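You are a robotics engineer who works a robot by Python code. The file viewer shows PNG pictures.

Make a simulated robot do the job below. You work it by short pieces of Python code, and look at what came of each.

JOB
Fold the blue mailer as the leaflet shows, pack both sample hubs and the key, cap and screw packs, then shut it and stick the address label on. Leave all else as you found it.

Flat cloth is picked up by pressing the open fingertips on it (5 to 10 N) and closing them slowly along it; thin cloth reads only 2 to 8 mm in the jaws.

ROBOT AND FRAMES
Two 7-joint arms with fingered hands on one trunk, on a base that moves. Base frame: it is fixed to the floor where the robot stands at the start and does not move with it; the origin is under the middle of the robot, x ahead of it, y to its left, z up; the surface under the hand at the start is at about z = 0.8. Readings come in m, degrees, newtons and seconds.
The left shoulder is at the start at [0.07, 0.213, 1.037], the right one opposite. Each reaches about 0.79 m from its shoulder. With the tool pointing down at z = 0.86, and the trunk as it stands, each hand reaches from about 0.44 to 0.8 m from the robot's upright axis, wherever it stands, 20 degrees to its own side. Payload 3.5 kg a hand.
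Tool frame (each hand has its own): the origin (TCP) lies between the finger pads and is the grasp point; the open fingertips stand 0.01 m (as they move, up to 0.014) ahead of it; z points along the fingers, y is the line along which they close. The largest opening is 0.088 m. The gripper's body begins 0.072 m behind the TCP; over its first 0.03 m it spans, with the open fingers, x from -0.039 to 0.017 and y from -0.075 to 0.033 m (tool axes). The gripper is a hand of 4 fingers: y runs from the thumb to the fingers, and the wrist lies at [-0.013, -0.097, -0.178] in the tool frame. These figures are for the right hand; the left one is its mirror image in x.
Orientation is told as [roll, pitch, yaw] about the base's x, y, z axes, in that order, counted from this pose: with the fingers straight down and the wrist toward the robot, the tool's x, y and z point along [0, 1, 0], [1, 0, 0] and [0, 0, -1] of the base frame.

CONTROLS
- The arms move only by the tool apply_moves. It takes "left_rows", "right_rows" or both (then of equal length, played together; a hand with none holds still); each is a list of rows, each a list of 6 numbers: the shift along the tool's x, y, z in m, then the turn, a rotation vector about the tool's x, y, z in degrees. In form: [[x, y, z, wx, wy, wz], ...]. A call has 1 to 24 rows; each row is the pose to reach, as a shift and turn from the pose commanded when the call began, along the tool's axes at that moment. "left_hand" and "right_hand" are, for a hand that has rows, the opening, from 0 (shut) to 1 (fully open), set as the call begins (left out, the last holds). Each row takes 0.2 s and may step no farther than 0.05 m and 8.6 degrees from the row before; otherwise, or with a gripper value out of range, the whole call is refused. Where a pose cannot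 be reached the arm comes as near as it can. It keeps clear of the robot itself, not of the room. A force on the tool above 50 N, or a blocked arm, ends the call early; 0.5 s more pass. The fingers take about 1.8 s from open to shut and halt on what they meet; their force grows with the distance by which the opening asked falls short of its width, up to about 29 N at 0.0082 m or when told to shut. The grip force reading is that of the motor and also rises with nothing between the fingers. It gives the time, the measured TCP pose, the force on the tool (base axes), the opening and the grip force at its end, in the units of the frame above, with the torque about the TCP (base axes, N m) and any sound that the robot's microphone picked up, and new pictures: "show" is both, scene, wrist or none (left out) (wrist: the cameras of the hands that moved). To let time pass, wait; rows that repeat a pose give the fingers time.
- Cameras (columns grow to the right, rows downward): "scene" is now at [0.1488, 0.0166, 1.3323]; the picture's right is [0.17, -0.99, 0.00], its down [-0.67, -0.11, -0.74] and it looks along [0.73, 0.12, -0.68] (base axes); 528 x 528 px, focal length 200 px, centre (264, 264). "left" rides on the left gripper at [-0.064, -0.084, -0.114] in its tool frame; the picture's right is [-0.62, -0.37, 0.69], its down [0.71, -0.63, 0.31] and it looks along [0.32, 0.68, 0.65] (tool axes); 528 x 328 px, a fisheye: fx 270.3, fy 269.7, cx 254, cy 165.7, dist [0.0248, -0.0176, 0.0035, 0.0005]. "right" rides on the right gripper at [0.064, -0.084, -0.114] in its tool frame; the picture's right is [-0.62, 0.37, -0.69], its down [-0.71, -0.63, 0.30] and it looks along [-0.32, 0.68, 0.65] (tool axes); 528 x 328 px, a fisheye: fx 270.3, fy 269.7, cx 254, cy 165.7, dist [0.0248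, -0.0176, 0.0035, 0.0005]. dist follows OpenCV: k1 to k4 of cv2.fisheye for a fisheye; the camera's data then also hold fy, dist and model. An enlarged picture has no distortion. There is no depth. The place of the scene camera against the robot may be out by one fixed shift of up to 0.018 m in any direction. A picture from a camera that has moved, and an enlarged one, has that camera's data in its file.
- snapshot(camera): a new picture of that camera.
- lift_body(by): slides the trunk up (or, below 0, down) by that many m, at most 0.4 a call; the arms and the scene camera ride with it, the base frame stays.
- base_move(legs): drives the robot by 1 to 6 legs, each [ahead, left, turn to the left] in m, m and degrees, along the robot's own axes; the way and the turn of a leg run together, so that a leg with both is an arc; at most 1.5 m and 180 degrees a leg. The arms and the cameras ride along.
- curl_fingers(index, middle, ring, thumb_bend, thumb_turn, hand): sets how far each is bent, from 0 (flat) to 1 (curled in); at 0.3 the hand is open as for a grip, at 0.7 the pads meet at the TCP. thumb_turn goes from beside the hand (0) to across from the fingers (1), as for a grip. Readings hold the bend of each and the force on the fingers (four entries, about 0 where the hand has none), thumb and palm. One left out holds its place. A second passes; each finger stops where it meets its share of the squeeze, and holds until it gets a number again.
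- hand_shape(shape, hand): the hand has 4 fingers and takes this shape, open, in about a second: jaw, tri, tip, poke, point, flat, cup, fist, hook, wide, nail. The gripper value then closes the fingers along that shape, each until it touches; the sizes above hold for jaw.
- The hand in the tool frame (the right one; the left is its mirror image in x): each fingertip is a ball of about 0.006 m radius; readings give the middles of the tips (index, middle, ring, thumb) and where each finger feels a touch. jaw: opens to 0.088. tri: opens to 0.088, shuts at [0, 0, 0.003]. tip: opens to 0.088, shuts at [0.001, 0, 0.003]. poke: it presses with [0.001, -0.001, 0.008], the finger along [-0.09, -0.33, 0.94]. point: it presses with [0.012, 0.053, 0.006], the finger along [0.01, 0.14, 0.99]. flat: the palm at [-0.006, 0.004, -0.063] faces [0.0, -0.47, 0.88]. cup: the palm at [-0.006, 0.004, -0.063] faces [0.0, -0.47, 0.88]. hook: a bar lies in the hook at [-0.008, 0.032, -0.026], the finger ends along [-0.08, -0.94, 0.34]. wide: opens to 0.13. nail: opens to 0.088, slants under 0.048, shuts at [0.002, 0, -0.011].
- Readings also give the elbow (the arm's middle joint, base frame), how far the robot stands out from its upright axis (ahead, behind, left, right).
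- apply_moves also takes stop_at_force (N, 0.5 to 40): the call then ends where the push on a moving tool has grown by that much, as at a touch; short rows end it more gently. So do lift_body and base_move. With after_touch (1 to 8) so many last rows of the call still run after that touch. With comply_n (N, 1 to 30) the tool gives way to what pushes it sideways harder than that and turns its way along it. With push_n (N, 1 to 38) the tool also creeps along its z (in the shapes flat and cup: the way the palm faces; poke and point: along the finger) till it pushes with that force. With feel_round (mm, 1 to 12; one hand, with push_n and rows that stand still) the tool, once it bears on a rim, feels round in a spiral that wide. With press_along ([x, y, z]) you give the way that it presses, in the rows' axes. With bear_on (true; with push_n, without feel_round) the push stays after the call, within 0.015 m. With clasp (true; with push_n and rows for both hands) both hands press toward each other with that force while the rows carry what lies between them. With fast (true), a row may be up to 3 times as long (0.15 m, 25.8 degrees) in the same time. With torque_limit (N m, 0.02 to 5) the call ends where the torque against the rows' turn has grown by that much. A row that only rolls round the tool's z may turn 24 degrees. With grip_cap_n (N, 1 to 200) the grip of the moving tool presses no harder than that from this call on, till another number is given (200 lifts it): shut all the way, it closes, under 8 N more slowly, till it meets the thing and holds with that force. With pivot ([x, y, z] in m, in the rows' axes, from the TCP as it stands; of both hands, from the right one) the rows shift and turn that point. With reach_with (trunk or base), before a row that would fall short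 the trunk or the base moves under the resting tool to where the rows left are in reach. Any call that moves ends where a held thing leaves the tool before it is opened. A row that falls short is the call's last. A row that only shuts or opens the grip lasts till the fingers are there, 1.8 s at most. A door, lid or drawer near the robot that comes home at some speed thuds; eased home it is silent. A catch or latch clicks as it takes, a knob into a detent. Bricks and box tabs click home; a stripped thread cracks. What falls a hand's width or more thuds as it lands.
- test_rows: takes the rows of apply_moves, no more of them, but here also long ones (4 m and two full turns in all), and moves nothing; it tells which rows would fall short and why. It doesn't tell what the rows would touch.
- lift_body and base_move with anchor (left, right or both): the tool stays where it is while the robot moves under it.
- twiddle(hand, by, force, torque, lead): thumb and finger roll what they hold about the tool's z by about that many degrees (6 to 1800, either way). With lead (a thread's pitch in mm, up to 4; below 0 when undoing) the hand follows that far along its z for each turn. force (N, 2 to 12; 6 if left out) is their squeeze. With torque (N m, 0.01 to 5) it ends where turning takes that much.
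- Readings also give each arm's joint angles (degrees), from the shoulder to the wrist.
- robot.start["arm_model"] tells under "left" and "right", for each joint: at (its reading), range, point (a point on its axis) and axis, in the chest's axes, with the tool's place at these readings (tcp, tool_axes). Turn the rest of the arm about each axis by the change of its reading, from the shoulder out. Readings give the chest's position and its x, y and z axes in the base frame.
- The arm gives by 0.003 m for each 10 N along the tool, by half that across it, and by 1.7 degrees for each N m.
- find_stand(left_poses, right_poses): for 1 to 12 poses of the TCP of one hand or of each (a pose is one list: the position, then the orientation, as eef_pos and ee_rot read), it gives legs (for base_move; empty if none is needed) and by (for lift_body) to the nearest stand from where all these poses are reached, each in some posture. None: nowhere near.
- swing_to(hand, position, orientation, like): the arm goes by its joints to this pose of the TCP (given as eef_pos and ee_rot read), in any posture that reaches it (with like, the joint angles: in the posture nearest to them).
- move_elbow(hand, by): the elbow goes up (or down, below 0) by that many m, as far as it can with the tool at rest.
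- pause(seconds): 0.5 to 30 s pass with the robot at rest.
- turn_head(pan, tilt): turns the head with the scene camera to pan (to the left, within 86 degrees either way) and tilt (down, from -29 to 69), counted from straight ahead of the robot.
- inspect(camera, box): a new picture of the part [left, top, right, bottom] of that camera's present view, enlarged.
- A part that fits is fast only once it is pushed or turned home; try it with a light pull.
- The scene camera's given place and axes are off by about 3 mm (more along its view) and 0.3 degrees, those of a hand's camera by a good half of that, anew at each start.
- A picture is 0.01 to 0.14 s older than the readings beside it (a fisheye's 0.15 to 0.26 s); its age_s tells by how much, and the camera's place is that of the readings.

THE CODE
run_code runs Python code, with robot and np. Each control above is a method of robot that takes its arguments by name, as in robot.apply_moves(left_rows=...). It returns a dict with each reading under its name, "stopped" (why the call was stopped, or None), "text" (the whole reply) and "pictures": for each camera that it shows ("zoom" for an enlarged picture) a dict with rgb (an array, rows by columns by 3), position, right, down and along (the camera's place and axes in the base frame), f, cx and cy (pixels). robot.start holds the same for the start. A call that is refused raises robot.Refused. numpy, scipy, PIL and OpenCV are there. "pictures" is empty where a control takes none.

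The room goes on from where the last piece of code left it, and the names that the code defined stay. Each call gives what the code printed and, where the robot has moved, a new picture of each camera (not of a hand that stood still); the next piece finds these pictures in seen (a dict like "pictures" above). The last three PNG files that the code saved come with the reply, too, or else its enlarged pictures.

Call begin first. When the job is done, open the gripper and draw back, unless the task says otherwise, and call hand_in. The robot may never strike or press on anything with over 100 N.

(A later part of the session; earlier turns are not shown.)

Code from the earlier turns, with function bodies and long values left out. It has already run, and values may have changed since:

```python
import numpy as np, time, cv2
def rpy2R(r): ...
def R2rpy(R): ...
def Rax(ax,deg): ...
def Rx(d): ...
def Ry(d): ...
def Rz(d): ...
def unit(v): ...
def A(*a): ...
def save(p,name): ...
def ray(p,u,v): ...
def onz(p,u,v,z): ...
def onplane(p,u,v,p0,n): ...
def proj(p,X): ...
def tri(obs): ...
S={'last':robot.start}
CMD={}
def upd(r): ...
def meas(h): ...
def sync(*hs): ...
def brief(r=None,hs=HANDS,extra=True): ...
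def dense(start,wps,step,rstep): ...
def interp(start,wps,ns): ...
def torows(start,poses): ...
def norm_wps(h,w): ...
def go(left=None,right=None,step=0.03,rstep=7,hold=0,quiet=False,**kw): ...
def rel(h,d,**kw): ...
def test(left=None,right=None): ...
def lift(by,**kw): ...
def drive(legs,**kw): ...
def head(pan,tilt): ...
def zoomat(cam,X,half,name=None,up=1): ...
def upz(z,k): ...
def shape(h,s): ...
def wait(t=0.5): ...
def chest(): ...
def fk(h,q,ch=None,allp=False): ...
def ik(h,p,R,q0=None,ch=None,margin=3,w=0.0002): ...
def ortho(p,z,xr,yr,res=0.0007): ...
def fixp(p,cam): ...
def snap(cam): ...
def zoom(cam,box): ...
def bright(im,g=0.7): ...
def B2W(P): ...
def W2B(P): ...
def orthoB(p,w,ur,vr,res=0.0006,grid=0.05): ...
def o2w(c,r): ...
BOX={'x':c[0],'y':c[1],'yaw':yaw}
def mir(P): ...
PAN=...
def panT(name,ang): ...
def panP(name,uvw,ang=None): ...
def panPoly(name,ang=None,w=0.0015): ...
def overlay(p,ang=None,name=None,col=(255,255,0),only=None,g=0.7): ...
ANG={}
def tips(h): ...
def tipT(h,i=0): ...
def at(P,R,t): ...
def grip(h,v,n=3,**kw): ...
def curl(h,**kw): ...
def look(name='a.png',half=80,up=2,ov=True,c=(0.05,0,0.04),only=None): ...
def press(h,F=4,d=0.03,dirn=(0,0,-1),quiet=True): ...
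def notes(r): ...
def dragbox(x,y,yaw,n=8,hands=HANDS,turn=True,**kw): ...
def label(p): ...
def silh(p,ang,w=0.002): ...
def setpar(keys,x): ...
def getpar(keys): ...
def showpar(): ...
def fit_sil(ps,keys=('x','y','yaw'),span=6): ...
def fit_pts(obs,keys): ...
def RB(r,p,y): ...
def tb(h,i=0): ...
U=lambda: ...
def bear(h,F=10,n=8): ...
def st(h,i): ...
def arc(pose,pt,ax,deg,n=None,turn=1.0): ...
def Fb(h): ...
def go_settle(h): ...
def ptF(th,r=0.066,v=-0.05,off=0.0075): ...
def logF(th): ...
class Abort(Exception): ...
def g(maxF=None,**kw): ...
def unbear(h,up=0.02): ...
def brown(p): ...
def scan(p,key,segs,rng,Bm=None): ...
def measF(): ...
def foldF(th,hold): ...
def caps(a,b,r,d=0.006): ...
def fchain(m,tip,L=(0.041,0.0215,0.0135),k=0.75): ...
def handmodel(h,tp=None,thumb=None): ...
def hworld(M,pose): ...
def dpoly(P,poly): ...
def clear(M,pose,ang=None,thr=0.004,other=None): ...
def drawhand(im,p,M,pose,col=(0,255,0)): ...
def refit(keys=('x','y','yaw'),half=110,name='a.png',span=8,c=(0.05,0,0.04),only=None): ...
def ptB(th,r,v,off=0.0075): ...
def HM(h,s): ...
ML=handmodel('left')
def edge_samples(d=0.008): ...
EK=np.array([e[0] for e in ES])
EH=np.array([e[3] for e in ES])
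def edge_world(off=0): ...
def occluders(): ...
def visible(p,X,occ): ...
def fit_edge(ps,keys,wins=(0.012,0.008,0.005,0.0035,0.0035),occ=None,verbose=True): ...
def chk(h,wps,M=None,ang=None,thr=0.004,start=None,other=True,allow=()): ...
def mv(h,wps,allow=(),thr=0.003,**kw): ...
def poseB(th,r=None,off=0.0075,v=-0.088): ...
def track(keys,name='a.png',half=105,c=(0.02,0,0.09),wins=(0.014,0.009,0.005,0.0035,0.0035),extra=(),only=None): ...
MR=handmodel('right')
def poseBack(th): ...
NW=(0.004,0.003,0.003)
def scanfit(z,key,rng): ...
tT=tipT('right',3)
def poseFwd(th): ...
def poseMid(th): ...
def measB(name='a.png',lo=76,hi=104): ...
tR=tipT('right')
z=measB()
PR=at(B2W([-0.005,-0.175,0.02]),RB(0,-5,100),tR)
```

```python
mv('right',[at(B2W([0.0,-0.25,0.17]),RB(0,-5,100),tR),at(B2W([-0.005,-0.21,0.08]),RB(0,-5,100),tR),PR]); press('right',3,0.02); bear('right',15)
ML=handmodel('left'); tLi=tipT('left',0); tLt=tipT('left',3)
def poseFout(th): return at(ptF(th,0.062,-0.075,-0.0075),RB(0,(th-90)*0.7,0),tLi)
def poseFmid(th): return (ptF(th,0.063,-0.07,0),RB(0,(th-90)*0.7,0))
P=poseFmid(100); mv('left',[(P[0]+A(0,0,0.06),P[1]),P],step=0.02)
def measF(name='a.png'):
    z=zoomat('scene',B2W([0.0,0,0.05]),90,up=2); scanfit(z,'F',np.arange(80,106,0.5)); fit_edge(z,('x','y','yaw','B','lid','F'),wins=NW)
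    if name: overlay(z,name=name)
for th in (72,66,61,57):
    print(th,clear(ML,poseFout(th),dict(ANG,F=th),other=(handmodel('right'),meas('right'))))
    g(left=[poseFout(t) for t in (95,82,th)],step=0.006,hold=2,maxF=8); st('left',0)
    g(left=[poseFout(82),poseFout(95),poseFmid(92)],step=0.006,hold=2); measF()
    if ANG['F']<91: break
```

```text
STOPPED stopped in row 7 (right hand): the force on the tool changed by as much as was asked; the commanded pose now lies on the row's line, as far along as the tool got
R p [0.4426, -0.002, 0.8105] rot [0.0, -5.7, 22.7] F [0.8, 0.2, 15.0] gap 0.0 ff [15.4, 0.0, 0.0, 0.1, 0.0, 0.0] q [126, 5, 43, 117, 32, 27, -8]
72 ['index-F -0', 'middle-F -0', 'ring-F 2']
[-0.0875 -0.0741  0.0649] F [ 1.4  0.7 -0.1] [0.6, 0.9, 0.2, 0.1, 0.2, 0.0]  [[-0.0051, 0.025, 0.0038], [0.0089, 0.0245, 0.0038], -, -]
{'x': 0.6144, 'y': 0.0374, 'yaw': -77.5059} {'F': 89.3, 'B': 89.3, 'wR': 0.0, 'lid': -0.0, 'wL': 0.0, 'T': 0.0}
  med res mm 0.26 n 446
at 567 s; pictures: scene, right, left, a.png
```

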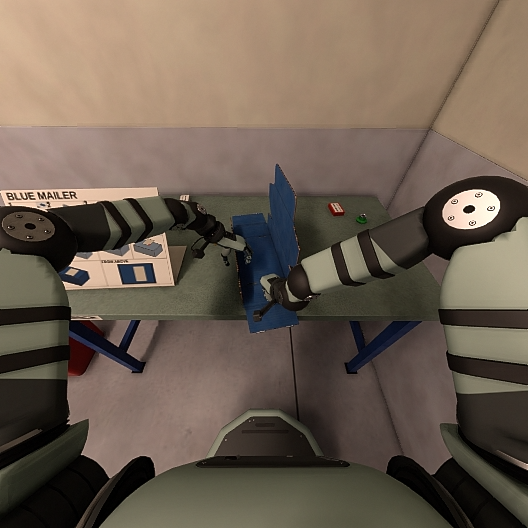

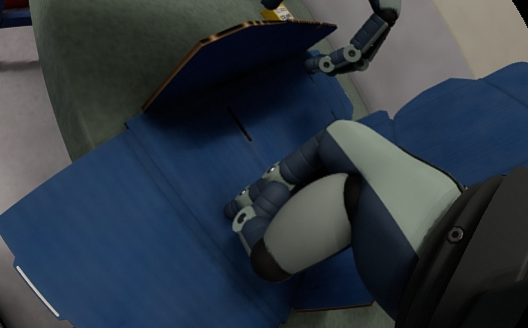

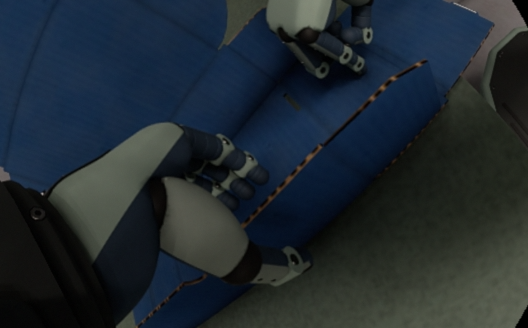

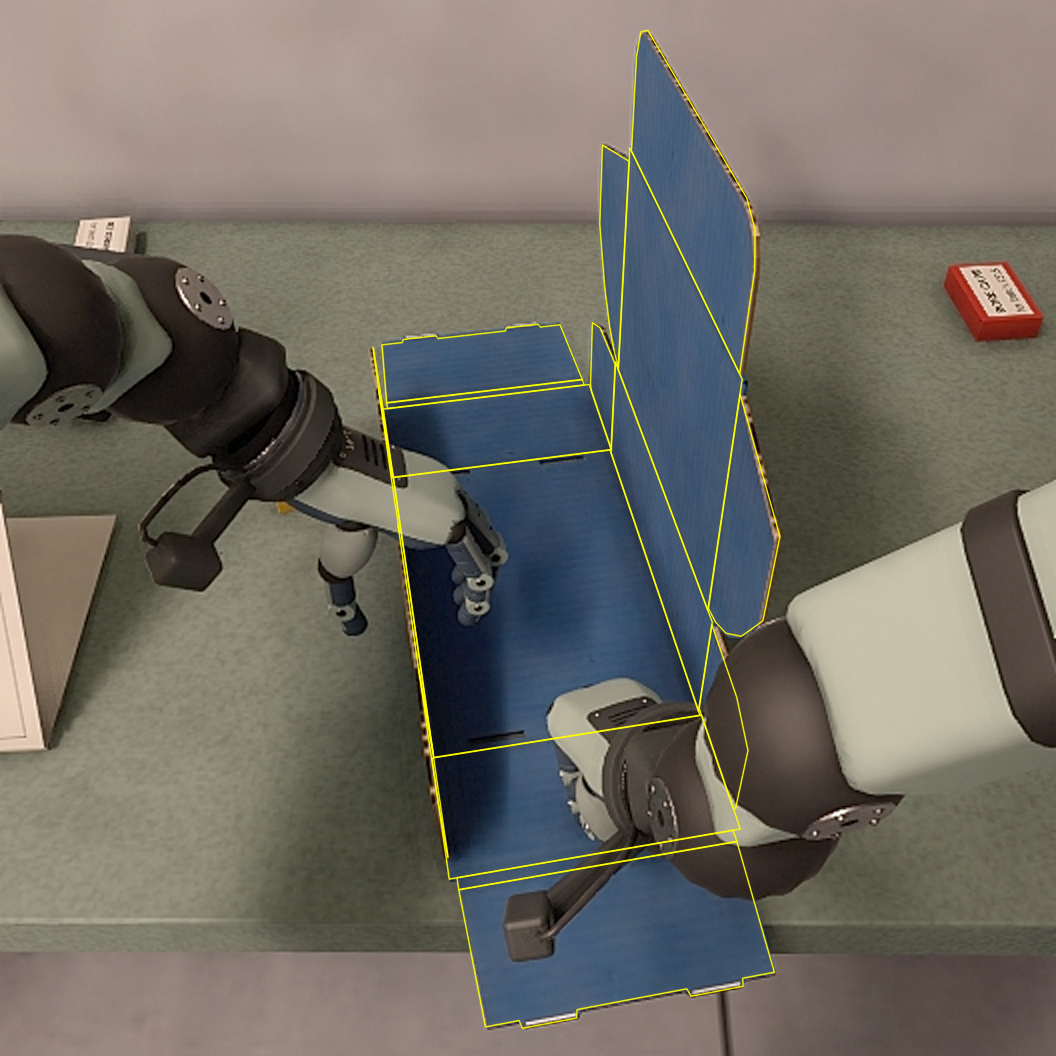

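```python
LEAF=np.array([[0.478,0.305,0.80],[0.4465,0.725,0.80],[0.592,0.726,1.07],[0.632,0.317,1.065]])
LEAFP=np.array([LEAF[0]*(1-a)*(1-b)+LEAF[1]*a*(1-b)+LEAF[2]*a*b+LEAF[3]*(1-a)*b for a in np.linspace(0,1,36) for b in np.linspace(0,1,26)])
_clear=clear
def clear(M,pose,ang=None,thr=0.004,other=None):
    out=_clear(M,pose,ang,thr,other)
    if pose[0][1]>0.03 or pose[0][1]<-0.3:
        for nm,X in hworld(M,pose).items():
            if X[:,1].max()>0.22:
                d=(np.linalg.norm(X[:,None,:3]-LEAFP[None],axis=2).min(1)-X[:,3]).min()-0.012
                if d<thr: out.append('%s-leaf %.0f'%(nm,d*1000))
            d=(X[:,1]-X[:,3]).min()+0.60
            if d<thr: out.append('%s-WALL %.0f'%(nm,d*1000))
    return out
unbear('right',0.03)
mv('right',[(CMD['right'][0]+A(0,0,0.1),None),(A(0.36,-0.12,1.0),[0,0,30]),(A(0.40,-0.36,1.05),[0,0,20])])
P=(ptF(89,0.058,-0.04,0),RB(0,0,0)); mv('left',[P],step=0.02)
r=grip('left',0.0,8,grip_cap_n=25); rel('left',[0,0,0.002],quiet=True)
dragbox(0.53,-0.11,-70,n=6,hands=('left',))
z=refit(span=10,name=None,c=(0.0,0,0.08))
dragbox(0.51,-0.11,-30,n=6,hands=('left',))
z=refit(span=12,c=(0.0,0,0.08))
```

```text
!! off right [-0.002   0.0022  0.0037] 0.4
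L p [0.4682, -0.0518, 0.8626] rot [-0.4, -0.2, -69.9] F [-0.1, 0.4, -0.7] gap 0.0001 ff [16.5, 4.9, 2.3, 0.0, 23.8, 0.0] q [121, 10, 48, 92, 15, -18, -65]
{'x': 0.5314, 'y': -0.1026, 'yaw': -64.173} {'F': 89.3, 'B': 89.3, 'wR': 0.0, 'lid': -0.0, 'wL': 0.0, 'T': 0.0}
L p [0.4289, -0.1042, 0.8629] rot [-0.1, 0.0, -35.4] F [-0.1, -0.2, 0.1] gap 0.0001 ff [15.6, 5.5, 3.1, 0.0, 23.9, 0.0] q [126, -2, 58, 102, 37, 6, -20]
{'x': 0.5131, 'y': -0.11, 'yaw': -32.2657} {'F': 89.3, 'B': 89.3, 'wR': 0.0, 'lid': -0.0, 'wL': 0.0, 'T': 0.0}
at 588 s; pictures: scene, right, left, a.png
```

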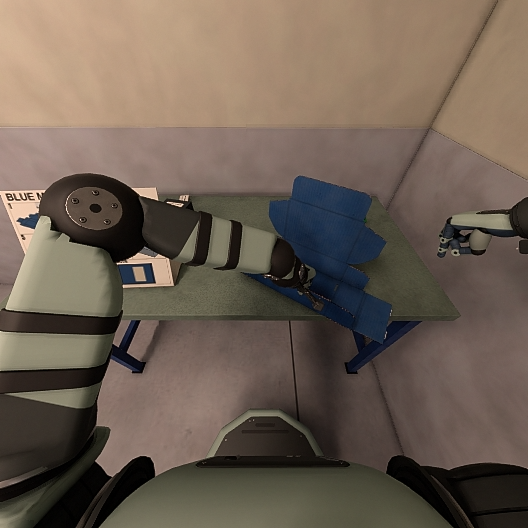

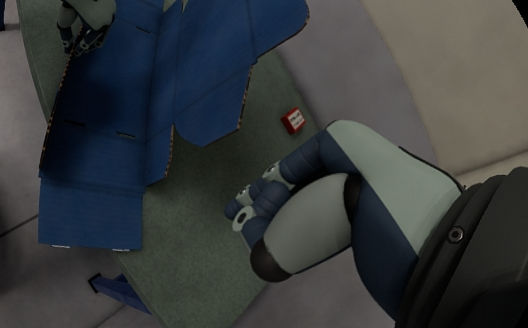

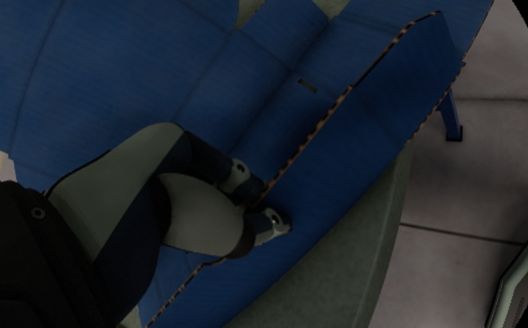

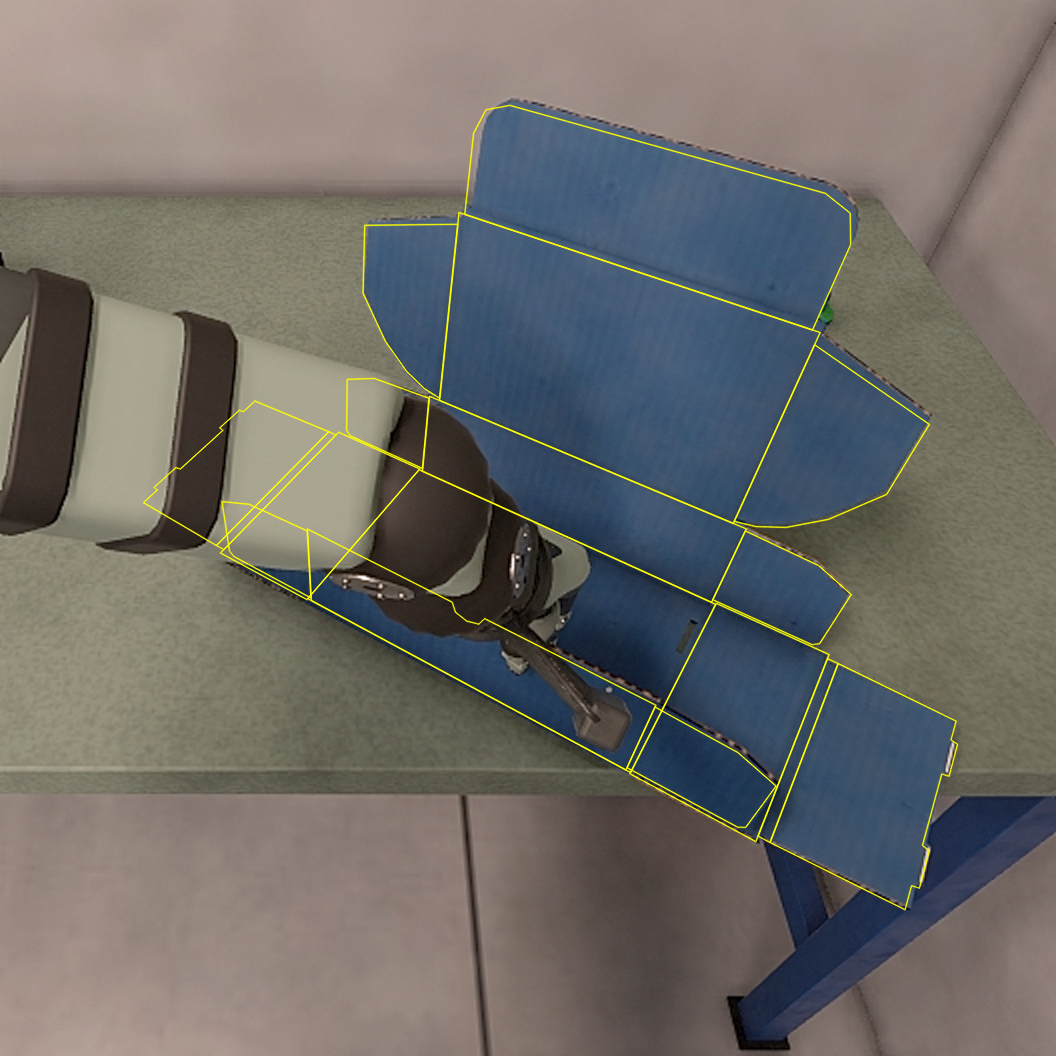

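```python
drive([[-0.09,-0.02,0]],anchor='left')
dragbox(0.47,-0.075,1.4,n=6,hands=('left',))
z=refit(span=10,name=None,c=(0.0,0,0.08))
dragbox(0.438,-0.07,1.4,n=4,hands=('left',))
rel('left',[0,0,-0.002],quiet=True)
grip('left',0.5,5); g(left=CMD['left'][0]+A(0,0,0.06))
mv('left',[(B2W([-0.08,0.27,0.17]),RB(0,0,-30))])
z=refit(span=6,name=None,c=(0.0,0,0.08)); z=track(('x','y','yaw','B','lid','F'),wins=(0.005,0.004,0.003),c=(0,0,0.09))
```

```text
base [-0.1306, -0.0338, 1.3] None
L p [0.396, -0.1174, 0.8634] rot [-0.2, 0.0, -2.0] F [1.1, 0.4, 0.2] gap 0.0001 ff [15.2, 5.9, 2.6, 0.0, 23.7, 0.1] q [122, -13, 59, 83, 58, 2, 5]
{'x': 0.4726, 'y': -0.0748, 'yaw': 0.7507} {'F': 89.3, 'B': 89.3, 'wR': 0.0, 'lid': -0.0, 'wL': 0.0, 'T': 0.0}
L p [0.3616, -0.1119, 0.863] rot [-0.1, 0.0, -1.0] F [-0.2, 0.4, -0.7] gap 0.0001 ff [15.6, 5.8, 2.4, 0.0, 23.5, 0.1] q [124, -12, 62, 92, 61, 4, 12]
{'x': 0.4345, 'y': -0.0698, 'yaw': 2.2356} {'F': 89.3, 'B': 89.3, 'wR': 0.0, 'lid': -0.0, 'wL': 0.0, 'T': 0.0}
{'x': 0.4321, 'y': -0.0704, 'yaw': 2.2837} {'F': 91.5, 'B': 86.4, 'wR': 0.0, 'lid': -0.1, 'wL': 0.0, 'T': 0.0}
  med res mm 0.22 n 572
at 603 s; pictures: scene, right, left, a.png
```

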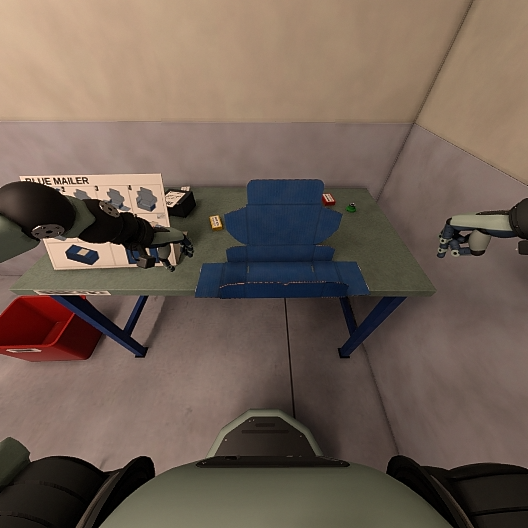

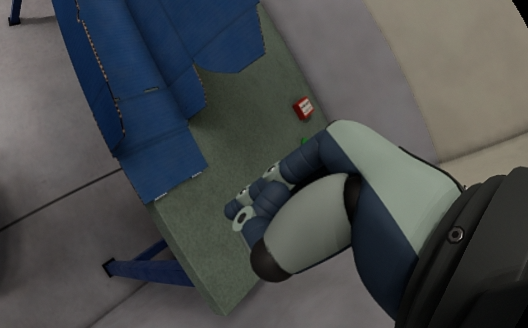

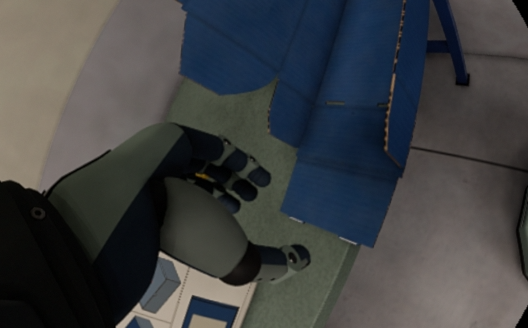

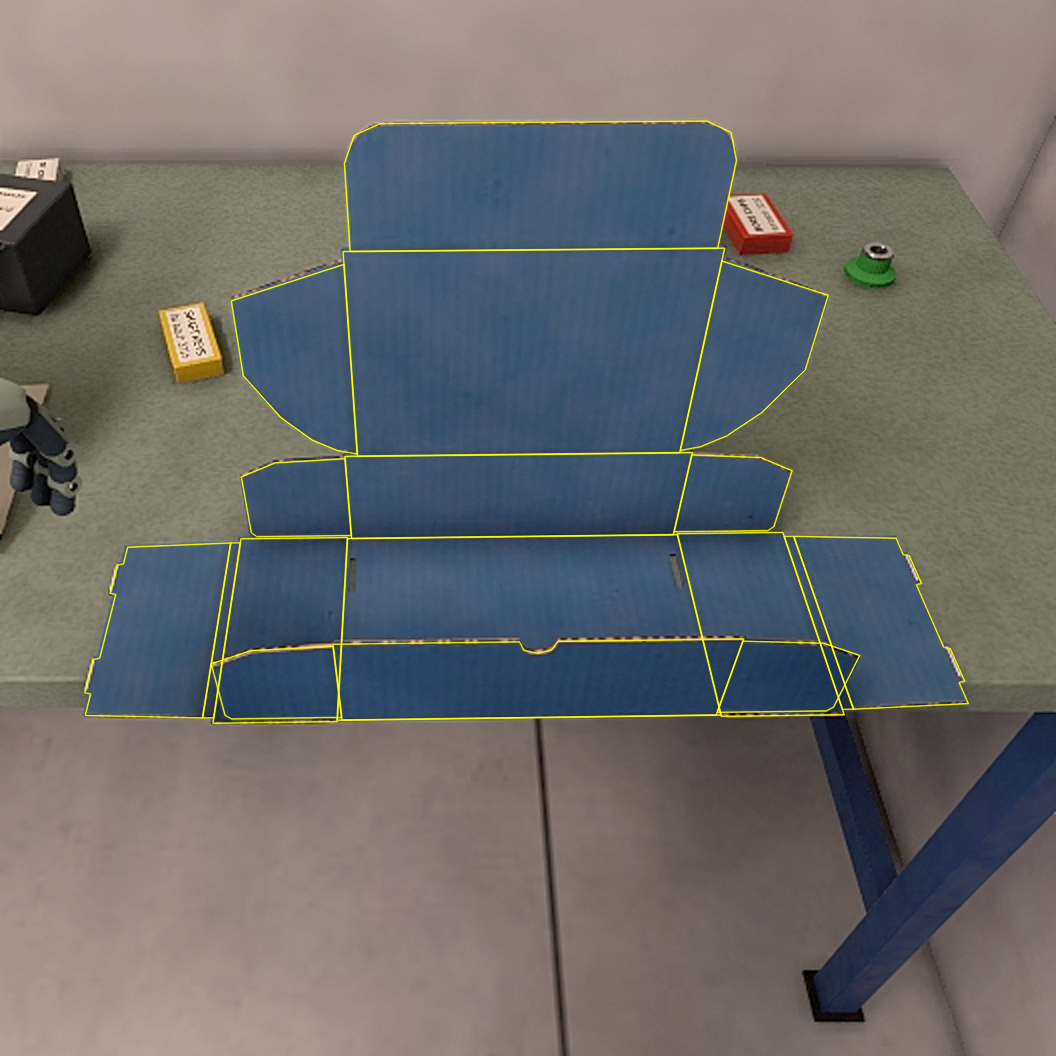

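```python
ANG.update(F=90,B=88,lid=0)
drive([[0.09,0.0,0]])
shape('left','poke'); shape('right','point'); wait(0.5); tL=tipT('left'); tR=tipT('right'); MR=handmodel('right'); ML=handmodel('left'); print(S['last']['right_fingertips'])
head(-3,52)
z=track(('x','y','yaw','B','F'),wins=(0.007,0.005,0.004,0.003),c=(0,0,0.07),name=None)
def ptE(fu,sg,a,rho=0.058,w=0.04,off=0.008):
    t=np.radians(a); return B2W([fu*(0.077-rho*np.sin(t)+off*np.cos(t)),sg*(0.1175+rho*np.cos(t)+off*np.sin(t)),w])
def poseE(fu,sg,a,t,off=0.008,pit=-8,w=0.04):
    psi=np.interp(a,[0,60,130],[50,70,105]) if fu<0 else np.interp(a,[0,50,130],[100,95,62])
    return at(ptE(fu,sg,a,off=off,w=w),RB(0,pit,-sg*psi),t)
PH=at(B2W([0.0,0.015,0.009]),RB(0,5,-65),tL); print('holder',clear(ML,PH,thr=0.01))
for fu,nm in ((1,'eBR'),(-1,'eFR')):
    an=dict(ANG); 
    if fu<0: an['eBR']=92
    for a in (0,20,45,70,95,115,128):
        an[nm]=a; print(nm,a,clear(MR,poseE(fu,-1,a,tR),an,other=(ML,PH)))
    test(right=[poseE(fu,-1,a,tR) for a in (0,45,90,128)])
```

```text
base [-0.0388, -0.0298, 1.3] None
[[0.0105, 0.0532, -0.0003], [-0.0075, -0.0061, -0.0475], [-0.0217, -0.0083, -0.0525], [0.0157, 0.0264, -0.0234]]
{'x': 0.4317, 'y': -0.0703, 'yaw': 2.331} {'F': 91.7, 'B': 86.3, 'wR': 0.0, 'lid': 0.0, 'wL': 0.0, 'T': 0.0}
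  med res mm 0.25 n 575
holder ['index-base -0', 'index-table 3']
eBR 0 ['index-eBR -3']
eBR 20 ['index-eBR -2']
eBR 45 ['index-eBR -1']
eBR 70 ['index-eBR -1']
eBR 95 ['index-eBR 1']
eBR 115 ['index-eBR 1']
eBR 128 ['index-eBR 2']
every row is in reach
right fingertips at the last pose, as now bent (base frame): [[0.462, -0.158, 0.838], [0.452, -0.225, 0.877], [0.463, -0.233, 0.882], [0.446, -0.184, 0.857]]
eFR 0 ['index-eFR 1']
eFR 20 ['index-eFR 1']
eFR 45 ['index-eFR 1']
eFR 70 ['index-eFR 1']
eFR 95 ['index-eFR 0']
eFR 115 ['index-eFR -0']
eFR 128 ['middle-eBR 2', 'ring-eBR -0', 'index-eFR -0']
every row is in reach
right fingertips at the last pose, as now bent (base frame): [[0.41, -0.161, 0.838], [0.446, -0.218, 0.877], [0.459, -0.217, 0.882], [0.414, -0.191, 0.857]]
at 609 s; pictures: scene, right, left, 562_zoom.png
```

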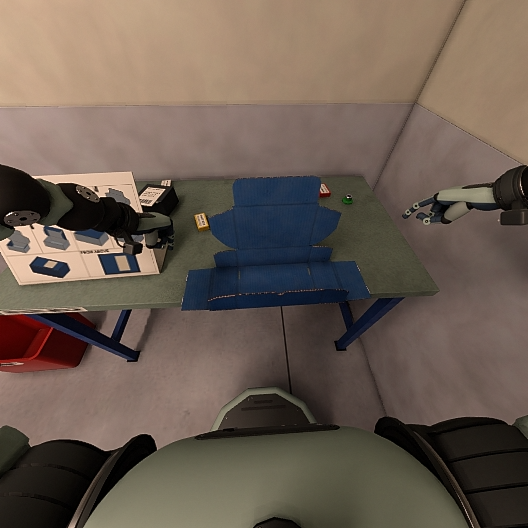

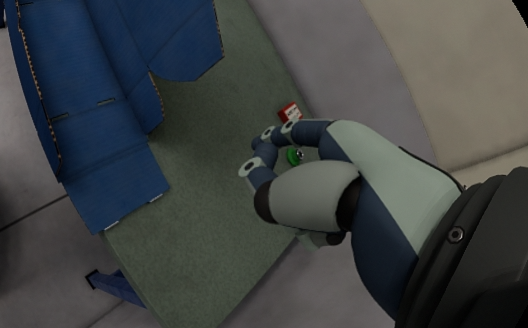

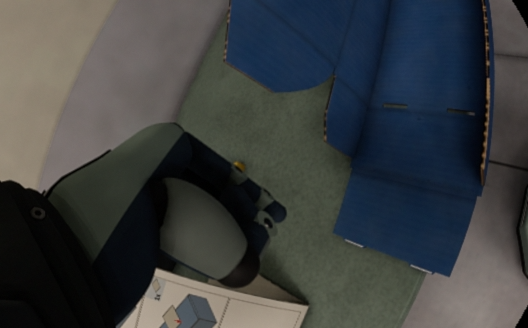

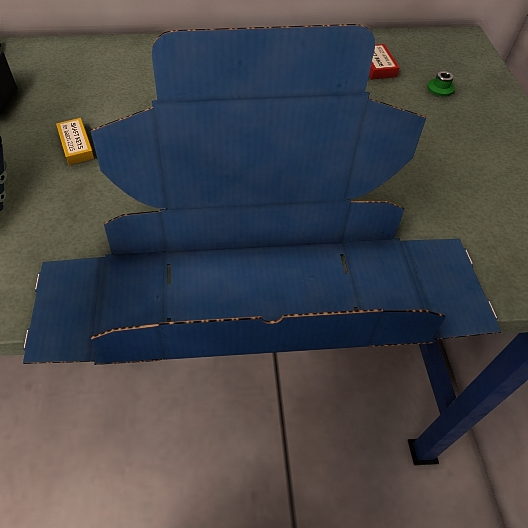

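```python
ANG.update(F=90,B=88)
mv('left',[(PH[0]+A(-0.01,0.02,0.12),PH[1]),(PH[0]+A(0,0,0.012),PH[1])]); press('left',3,0.02); bear('left',13)
P0=poseE(-1,-1,-12,tR,w=0.033)
mv('right',[(P0[0]+A(-0.01,-0.03,0.12),P0[1]),P0])
def foldE(h,fu,sg,a0,a1,t,w=0.033):
    seq=[a for a in (0,15,30,45,60,75,90,105,115) if a0<=a<a1]+[a1]
    for i in range(0,len(seq),3):
        g(**{h:[poseE(fu,sg,a,t,w=w) for a in seq[i:i+3]]},step=0.008,hold=2,maxF=7); print(seq[i:i+3][-1],end=' '); st(h,0)
def relE(h,fu,sg,t,w=0.033,to=68):
    g(**{h:[poseE(fu,sg,a,t,w=w) for a in (110,95,80,to)]},step=0.008,hold=2)
def measE(nm,lo=60,hi=135,name='a.png',more=()):
    z=zoomat('scene',B2W([0.0,0,0.04]),75,up=2); scanfit(z,nm,np.arange(lo,hi,1.0)); fit_edge(z,('x','y','yaw','F','B',nm)+tuple(more),wins=NW)
    if name: overlay(z,name=name)
foldE('right',-1,-1,0,122,tR); measE('eFR',100,135,'b.png')
relE('right',-1,-1,tR); measE('eFR',65,110)
```

```text
STOPPED stopped in row 8 (left hand): the force on the tool changed by as much as was asked; the commanded pose now lies on the row's line, as far along as the tool got
L p [0.4334, -0.0556, 0.8079] rot [-0.1, 4.4, -62.8] F [2.2, -2.9, 9.0] gap 0.0 ff [8.9, 0.0, 0.0, 0.0, 0.0, 0.0] q [113, 14, 57, 100, 29, -4, -64]
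30 [-0.0565 -0.1717  0.0312] F [-1.5 -1.5  0. ] [2.3, 0.0, 0.1, 0.1, 0.0, 0.0]  [[0.0088, 0.0556, 0.0047], -, -, -]
75 [-0.0224 -0.142   0.0311] F [-0.9 -1.   0.5] [1.0, 0.0, 0.1, 0.0, 0.1, 0.0]  [[0.0092, 0.0583, 0.0039], -, -, -]
115 [-0.0192 -0.0999  0.031 ] F [ 0.4 -0.8  0.1] [1.1, 0.0, 0.0, 0.0, 0.0, 0.0]  [[0.016, 0.0575, 0.0037], -, -, -]
122 [-0.0211 -0.095   0.0305] F [ 0.5 -0.8 -0. ] [1.1, 0.0, 0.0, 0.0, 0.0, 0.0]  [[0.0156, 0.0568, 0.0036], -, -, -]
{'x': 0.4323, 'y': -0.0718, 'yaw': 3.7889} {'F': 93.7, 'B': 89.2, 'wR': 0.0, 'lid': 0.0, 'wL': 0.0, 'T': 0.0, 'eFR': 103.6}
  med res mm 0.24 n 251
{'x': 0.435, 'y': -0.0718, 'yaw': 4.8125} {'F': 92.3, 'B': 91.3, 'wR': 0.0, 'lid': 0.0, 'wL': 0.0, 'T': 0.0, 'eFR': 92.5}
  med res mm 0.21 n 306
at 632 s; pictures: scene, right, left, b.png, a.png
```

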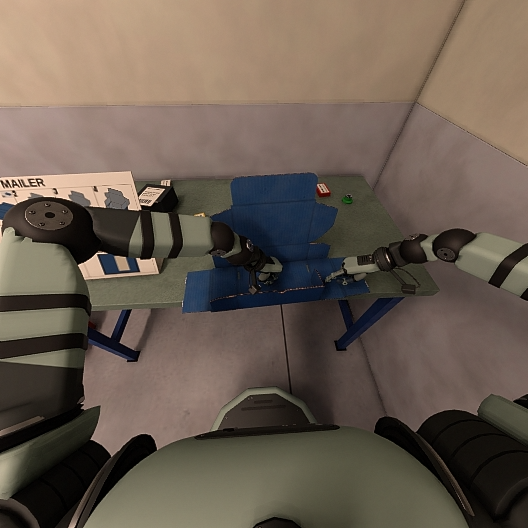

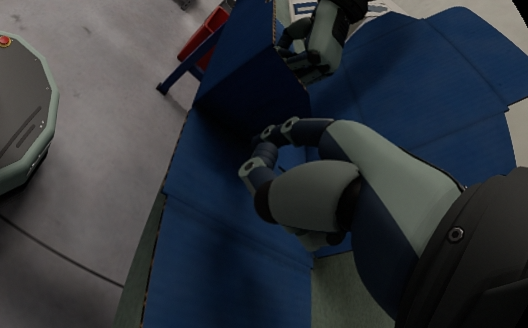

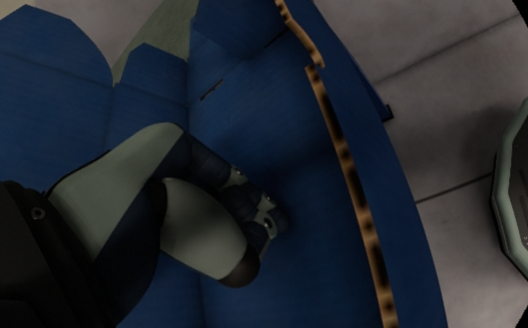

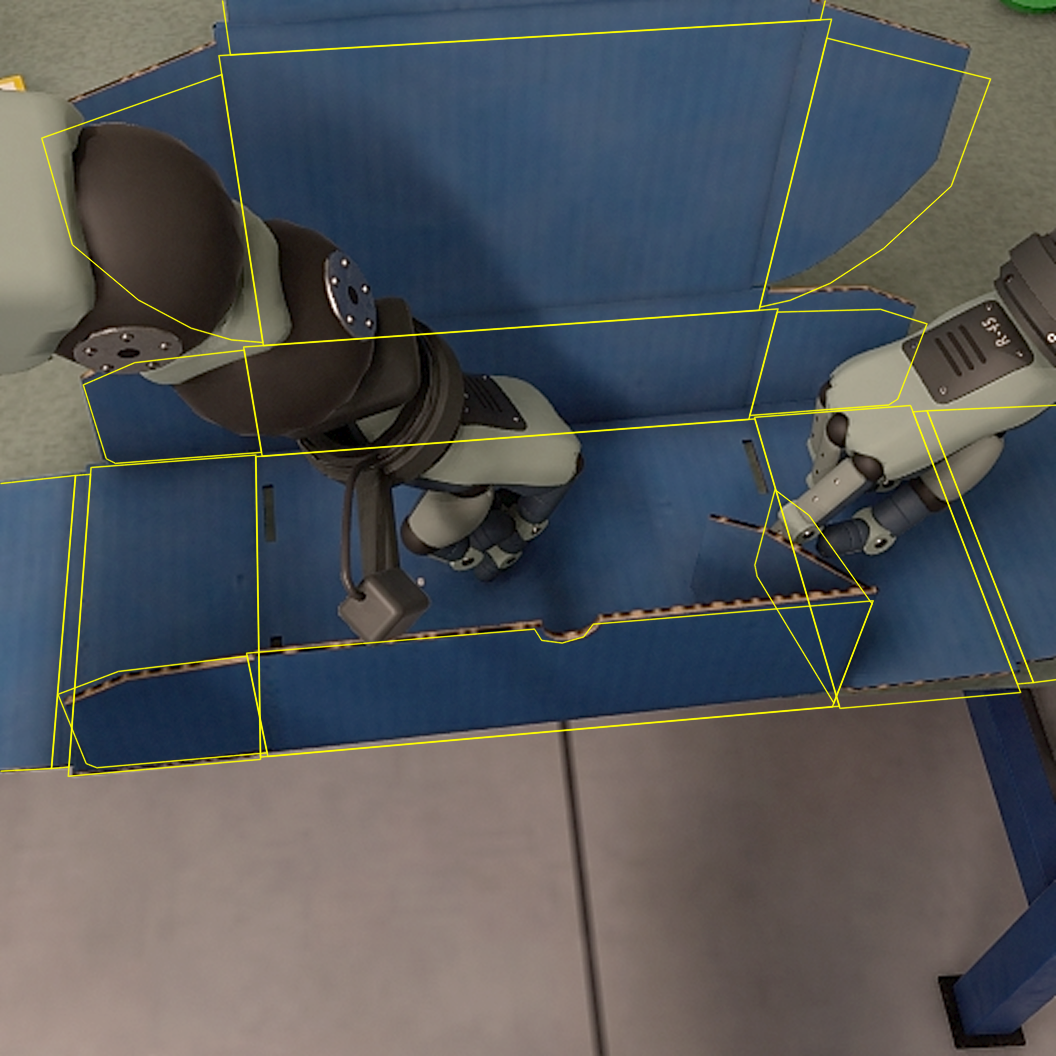

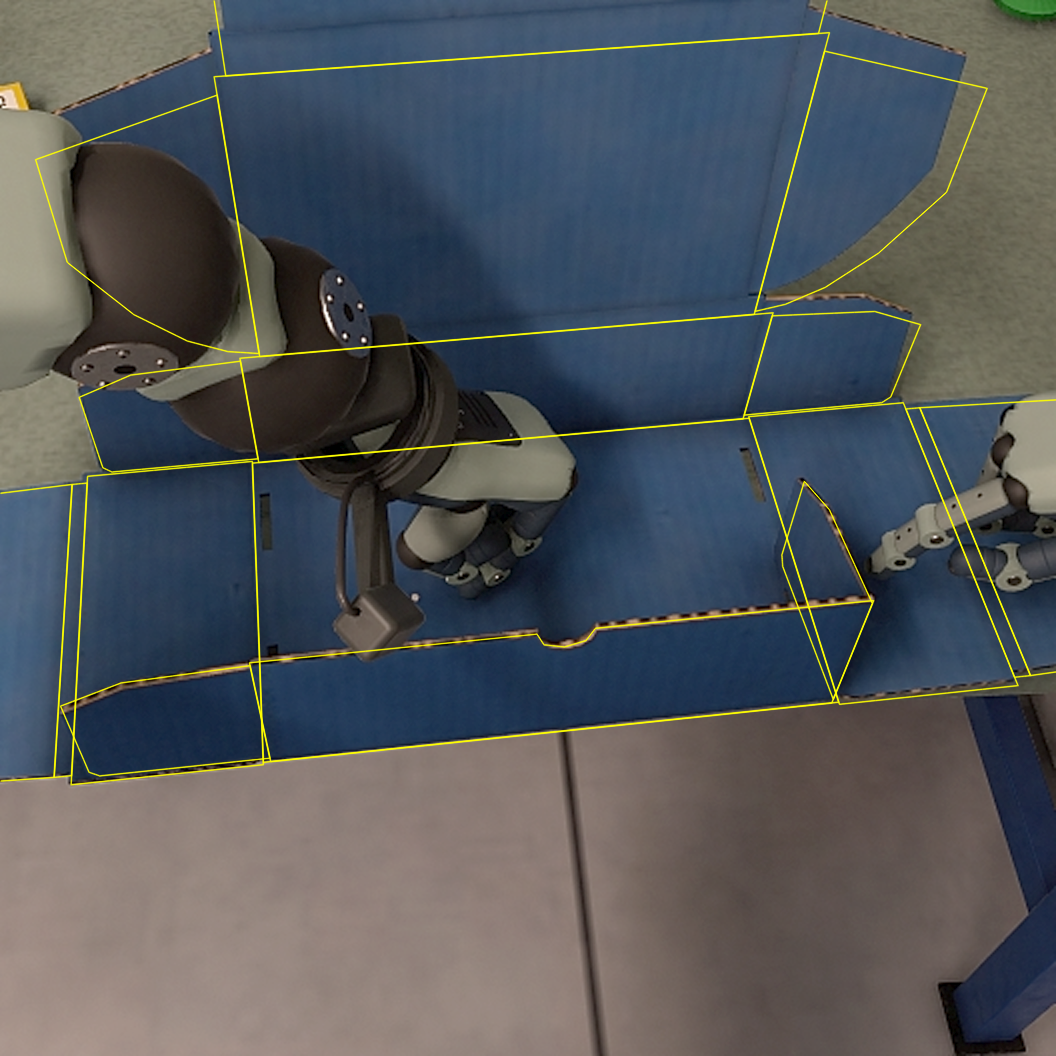

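```python
def full(keys=None,name='a.png',c=(0.0,0,0.09),half=112,sil=('x','y','yaw','B'),scan={},only=None):
    z1=zoomat('scene',B2W(c),half); z=upz(z1,2)
    if sil:
        import io,contextlib
        with contextlib.redirect_stdout(io.StringIO()): fit_sil(z1,sil,span=5)
    for k,(lo,hi) in scan.items(): scanfit(z,k,np.arange(lo,hi,1.0))
    fit_edge(z,keys or ('x','y','yaw','F','B','lid')+tuple(scan),wins=(0.005,0.004,0.003,0.003))
    if name: overlay(z,name=name,only=only)
    return z
z=full(scan={'eFR':(80,105)}); brief()
```

```text
{'x': 0.4365, 'y': -0.0716, 'yaw': 5.1661} {'F': 91.1, 'B': 86.0, 'wR': 0.0, 'lid': -0.8, 'wL': 0.0, 'T': 0.0, 'eFR': 95.6}
  med res mm 0.22 n 427
L p [0.4337, -0.0528, 0.806] rot [-0.2, 4.7, -62.7] F [1.2, -2.9, 9.7] gap 0.0 ff [10.2, 0.0, 0.0, 0.0, 0.1, 0.1] q [112, 15, 57, 100, 29, -4, -64]
R p [0.416, -0.2738, 0.8249] rot [-0.1, -8.2, 77.7] F [-0.2, 0.4, 0.4] gap 0.0806 ff [0.0, 0.1, 0.0, 0.0, 0.1, 0.0] q [124, 67, 42, 104, 32, -35, -117]
at 632 s; pictures: a.png
```

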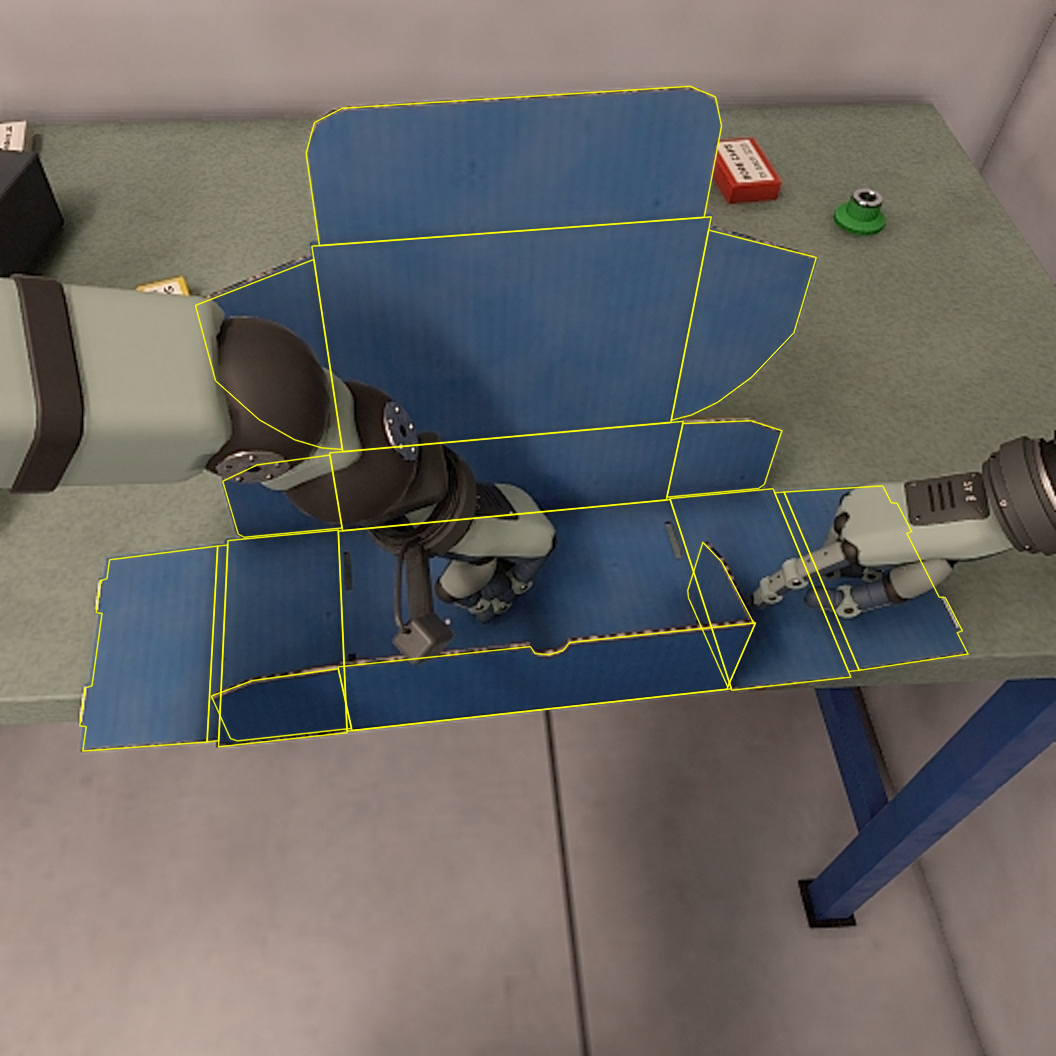

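```python
bear('left',17)
P0=poseE(1,-1,-14,tR,w=0.033); out=U()@A(0,-0.045,0)
W=[(CMD['right'][0]+U()@A(0,-0.06,0.005),None),(P0[0]+out,P0[1]),P0]
for a in (0,45,90,110,122): print(a,clear(MR,poseE(1,-1,a,tR,w=0.033),dict(ANG,eBR=a)))
test(right=W); mv('right',W,step=0.015)
foldE('right',1,-1,0,121,tR); z=full(scan={'eBR':(100,135)},name='b.png')
relE('right',1,-1,tR); z=full(scan={'eBR':(70,110),'eFR':(80,105)})
```

```text
L p [0.4337, -0.0527, 0.8055] rot [-0.2, 4.6, -62.7] F [1.3, -3.1, 16.2] gap 0.0 ff [16.7, 0.0, 0.1, 0.1, 0.0, 0.0] q [112, 15, 57, 100, 29, -4, -65]
0 ['index-eBR -2']
45 ['index-eBR -1']
90 ['index-eBR 0']
110 ['index-eBR 1']
122 ['index-eBR 1']
right hand would fall short: row 2, 3 (row 2: the arm is stretched; short by 0.026 m and 4.0 degrees; no clear posture reaches the last pose from here; it does with the base 0.1 m ahead and 0.0 to the left; it does with the tool turned by [8.0, -29.0, -4.0] degrees about the base axes; with reach_with the robot looks for a place from which the rows are in reach)
right fingertips at the last pose, as now bent (base frame): [[0.55, -0.236, 0.832], [0.586, -0.293, 0.871], [0.6, -0.292, 0.876], [0.555, -0.265, 0.85]]
  !! off right [-0.0221 -0.0473 -0.0004] 4.5
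  >> right hand out of reach, approached as far as the arm can: row 15 (row 15: the arm is stretched; short by 0.012 m and 2.0 degrees)
L p [0.4328, -0.0527, 0.8059] rot [-0.1, 4.6, -62.7] F [0.6, -3.0, 16.9] gap 0.0 ff [17.3, 0.1, 0.0, 0.1, 0.0, 0.0] q [111, 14, 56, 100, 28, -3, -65]
R p [0.5522, -0.3292, 0.8249] rot [-0.1, -8.1, 100.7] F [0.8, -0.4, 0.1] gap 0.0806 ff [0.0, 0.0, 0.0, 0.0, 0.0, 0.0] q [86, 25, 40, 10, 0, -100, -118]
  >> right hand out of reach, approached as far as the arm can: row 15 (row 15: the arm is stretched; short by 0.012 m and 2.0 degrees)
Traceback (most recent call last):
  File "code67", line 6, in <module>
    test(right=W); mv('right',W,step=0.015)
                   ~~^^^^^^^^^^^^^^^^^^^^^^
  File "code34", line 7, in g
    if 'out of reach' in r['text'] or (r.get('stopped') and not kw.get('stop_at_force')): brief(r); raise Abort('short/stopped')
                                                                                                    ^^^^^^^^^^^^^^^^^^^^^^^^^^^^
Abort: short/stopped
at 637 s; pictures: scene, right
```

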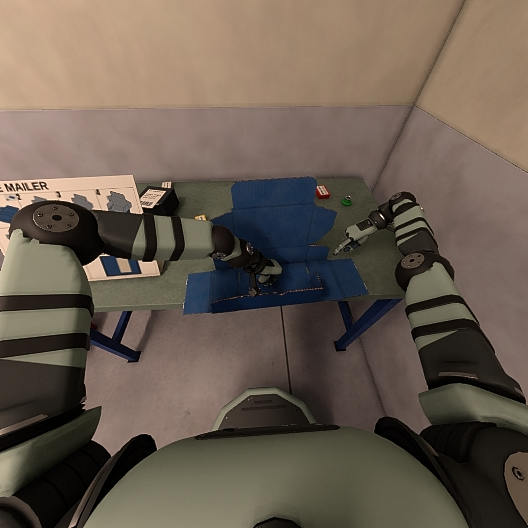

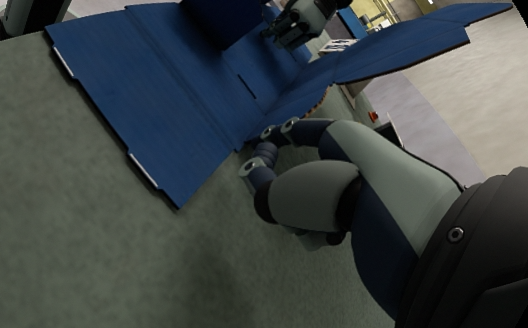

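```python
def poseE(fu,sg,a,t,off=0.008,pit=-8,w=0.04):
    psi=np.interp(a,[0,60,130],[50,70,105]) if fu<0 else np.interp(a,[0,50,130],[84,84,62])
    return at(ptE(fu,sg,a,off=off,w=w),RB(0,pit,-sg*psi),t)
def reach(h,W):
    t=robot.test_rows(**{h+'_rows':torows(CMD[h],norm_wps(h,W))})['text']
    if 'fall short' in t: print(t.split('\n')[0]); return False
    return True
wait(0.5); sync('right')
P0=poseE(1,-1,-12,tR,w=0.033)
W=[(P0[0]+U()@A(0,-0.035,0),P0[1]),P0]
for a in (0,20,45,90): print(a,clear(MR,poseE(1,-1,a,tR,w=0.033),dict(ANG,eBR=a)))
assert reach('right',W); mv('right',W,step=0.015)
foldE('right',1,-1,0,121,tR); z=full(scan={'eBR':(100,135)},name='b.png')
relE('right',1,-1,tR); z=full(scan={'eBR':(70,110),'eFR':(80,105)})
```

```text
0 ['index-eBR -5']
20 ['index-eBR -2']
45 ['index-eBR -1']
90 ['index-eBR 0']
30 [ 0.0534 -0.1714  0.0343] F [ 1.2 -0.1 -0.3] [1.2, 0.1, 0.1, 0.0, 0.0, 0.0]  [[0.0152, 0.0568, -0.002], -, -, -]
75 [ 0.021  -0.1388  0.0318] F [ 0.3 -0.5  0. ] [0.8, 0.0, 0.0, 0.0, 0.0, 0.0]  [[0.0158, 0.0579, 0.0039], -, -, -]
115 [ 0.0195 -0.0997  0.0313] F [ 0.1 -0.8 -0. ] [0.7, 0.0, 0.1, 0.0, 0.1, 0.1]  [[0.0079, 0.0584, 0.0043], -, -, -]
121 [ 0.022  -0.0939  0.0309] F [-0.7 -1.2  0.1] [0.9, 0.0, 0.0, 0.0, 0.1, 0.0]  [[0.0088, 0.0593, 0.0039], -, -, -]
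{'x': 0.4366, 'y': -0.0715, 'yaw': 5.1829} {'F': 91.0, 'B': 90.5, 'wR': 0.0, 'lid': -0.9, 'wL': 0.0, 'T': 0.0, 'eFR': 95.6, 'eBR': 121.4}
  med res mm 0.22 n 403
{'x': 0.4365, 'y': -0.0713, 'yaw': 5.1532} {'F': 91.0, 'B': 87.8, 'wR': 0.0, 'lid': -0.4, 'wL': 0.0, 'T': 0.0, 'eFR': 95.1, 'eBR': 81.1}
  med res mm 0.23 n 421
at 649 s; pictures: scene, right, b.png, a.png
```

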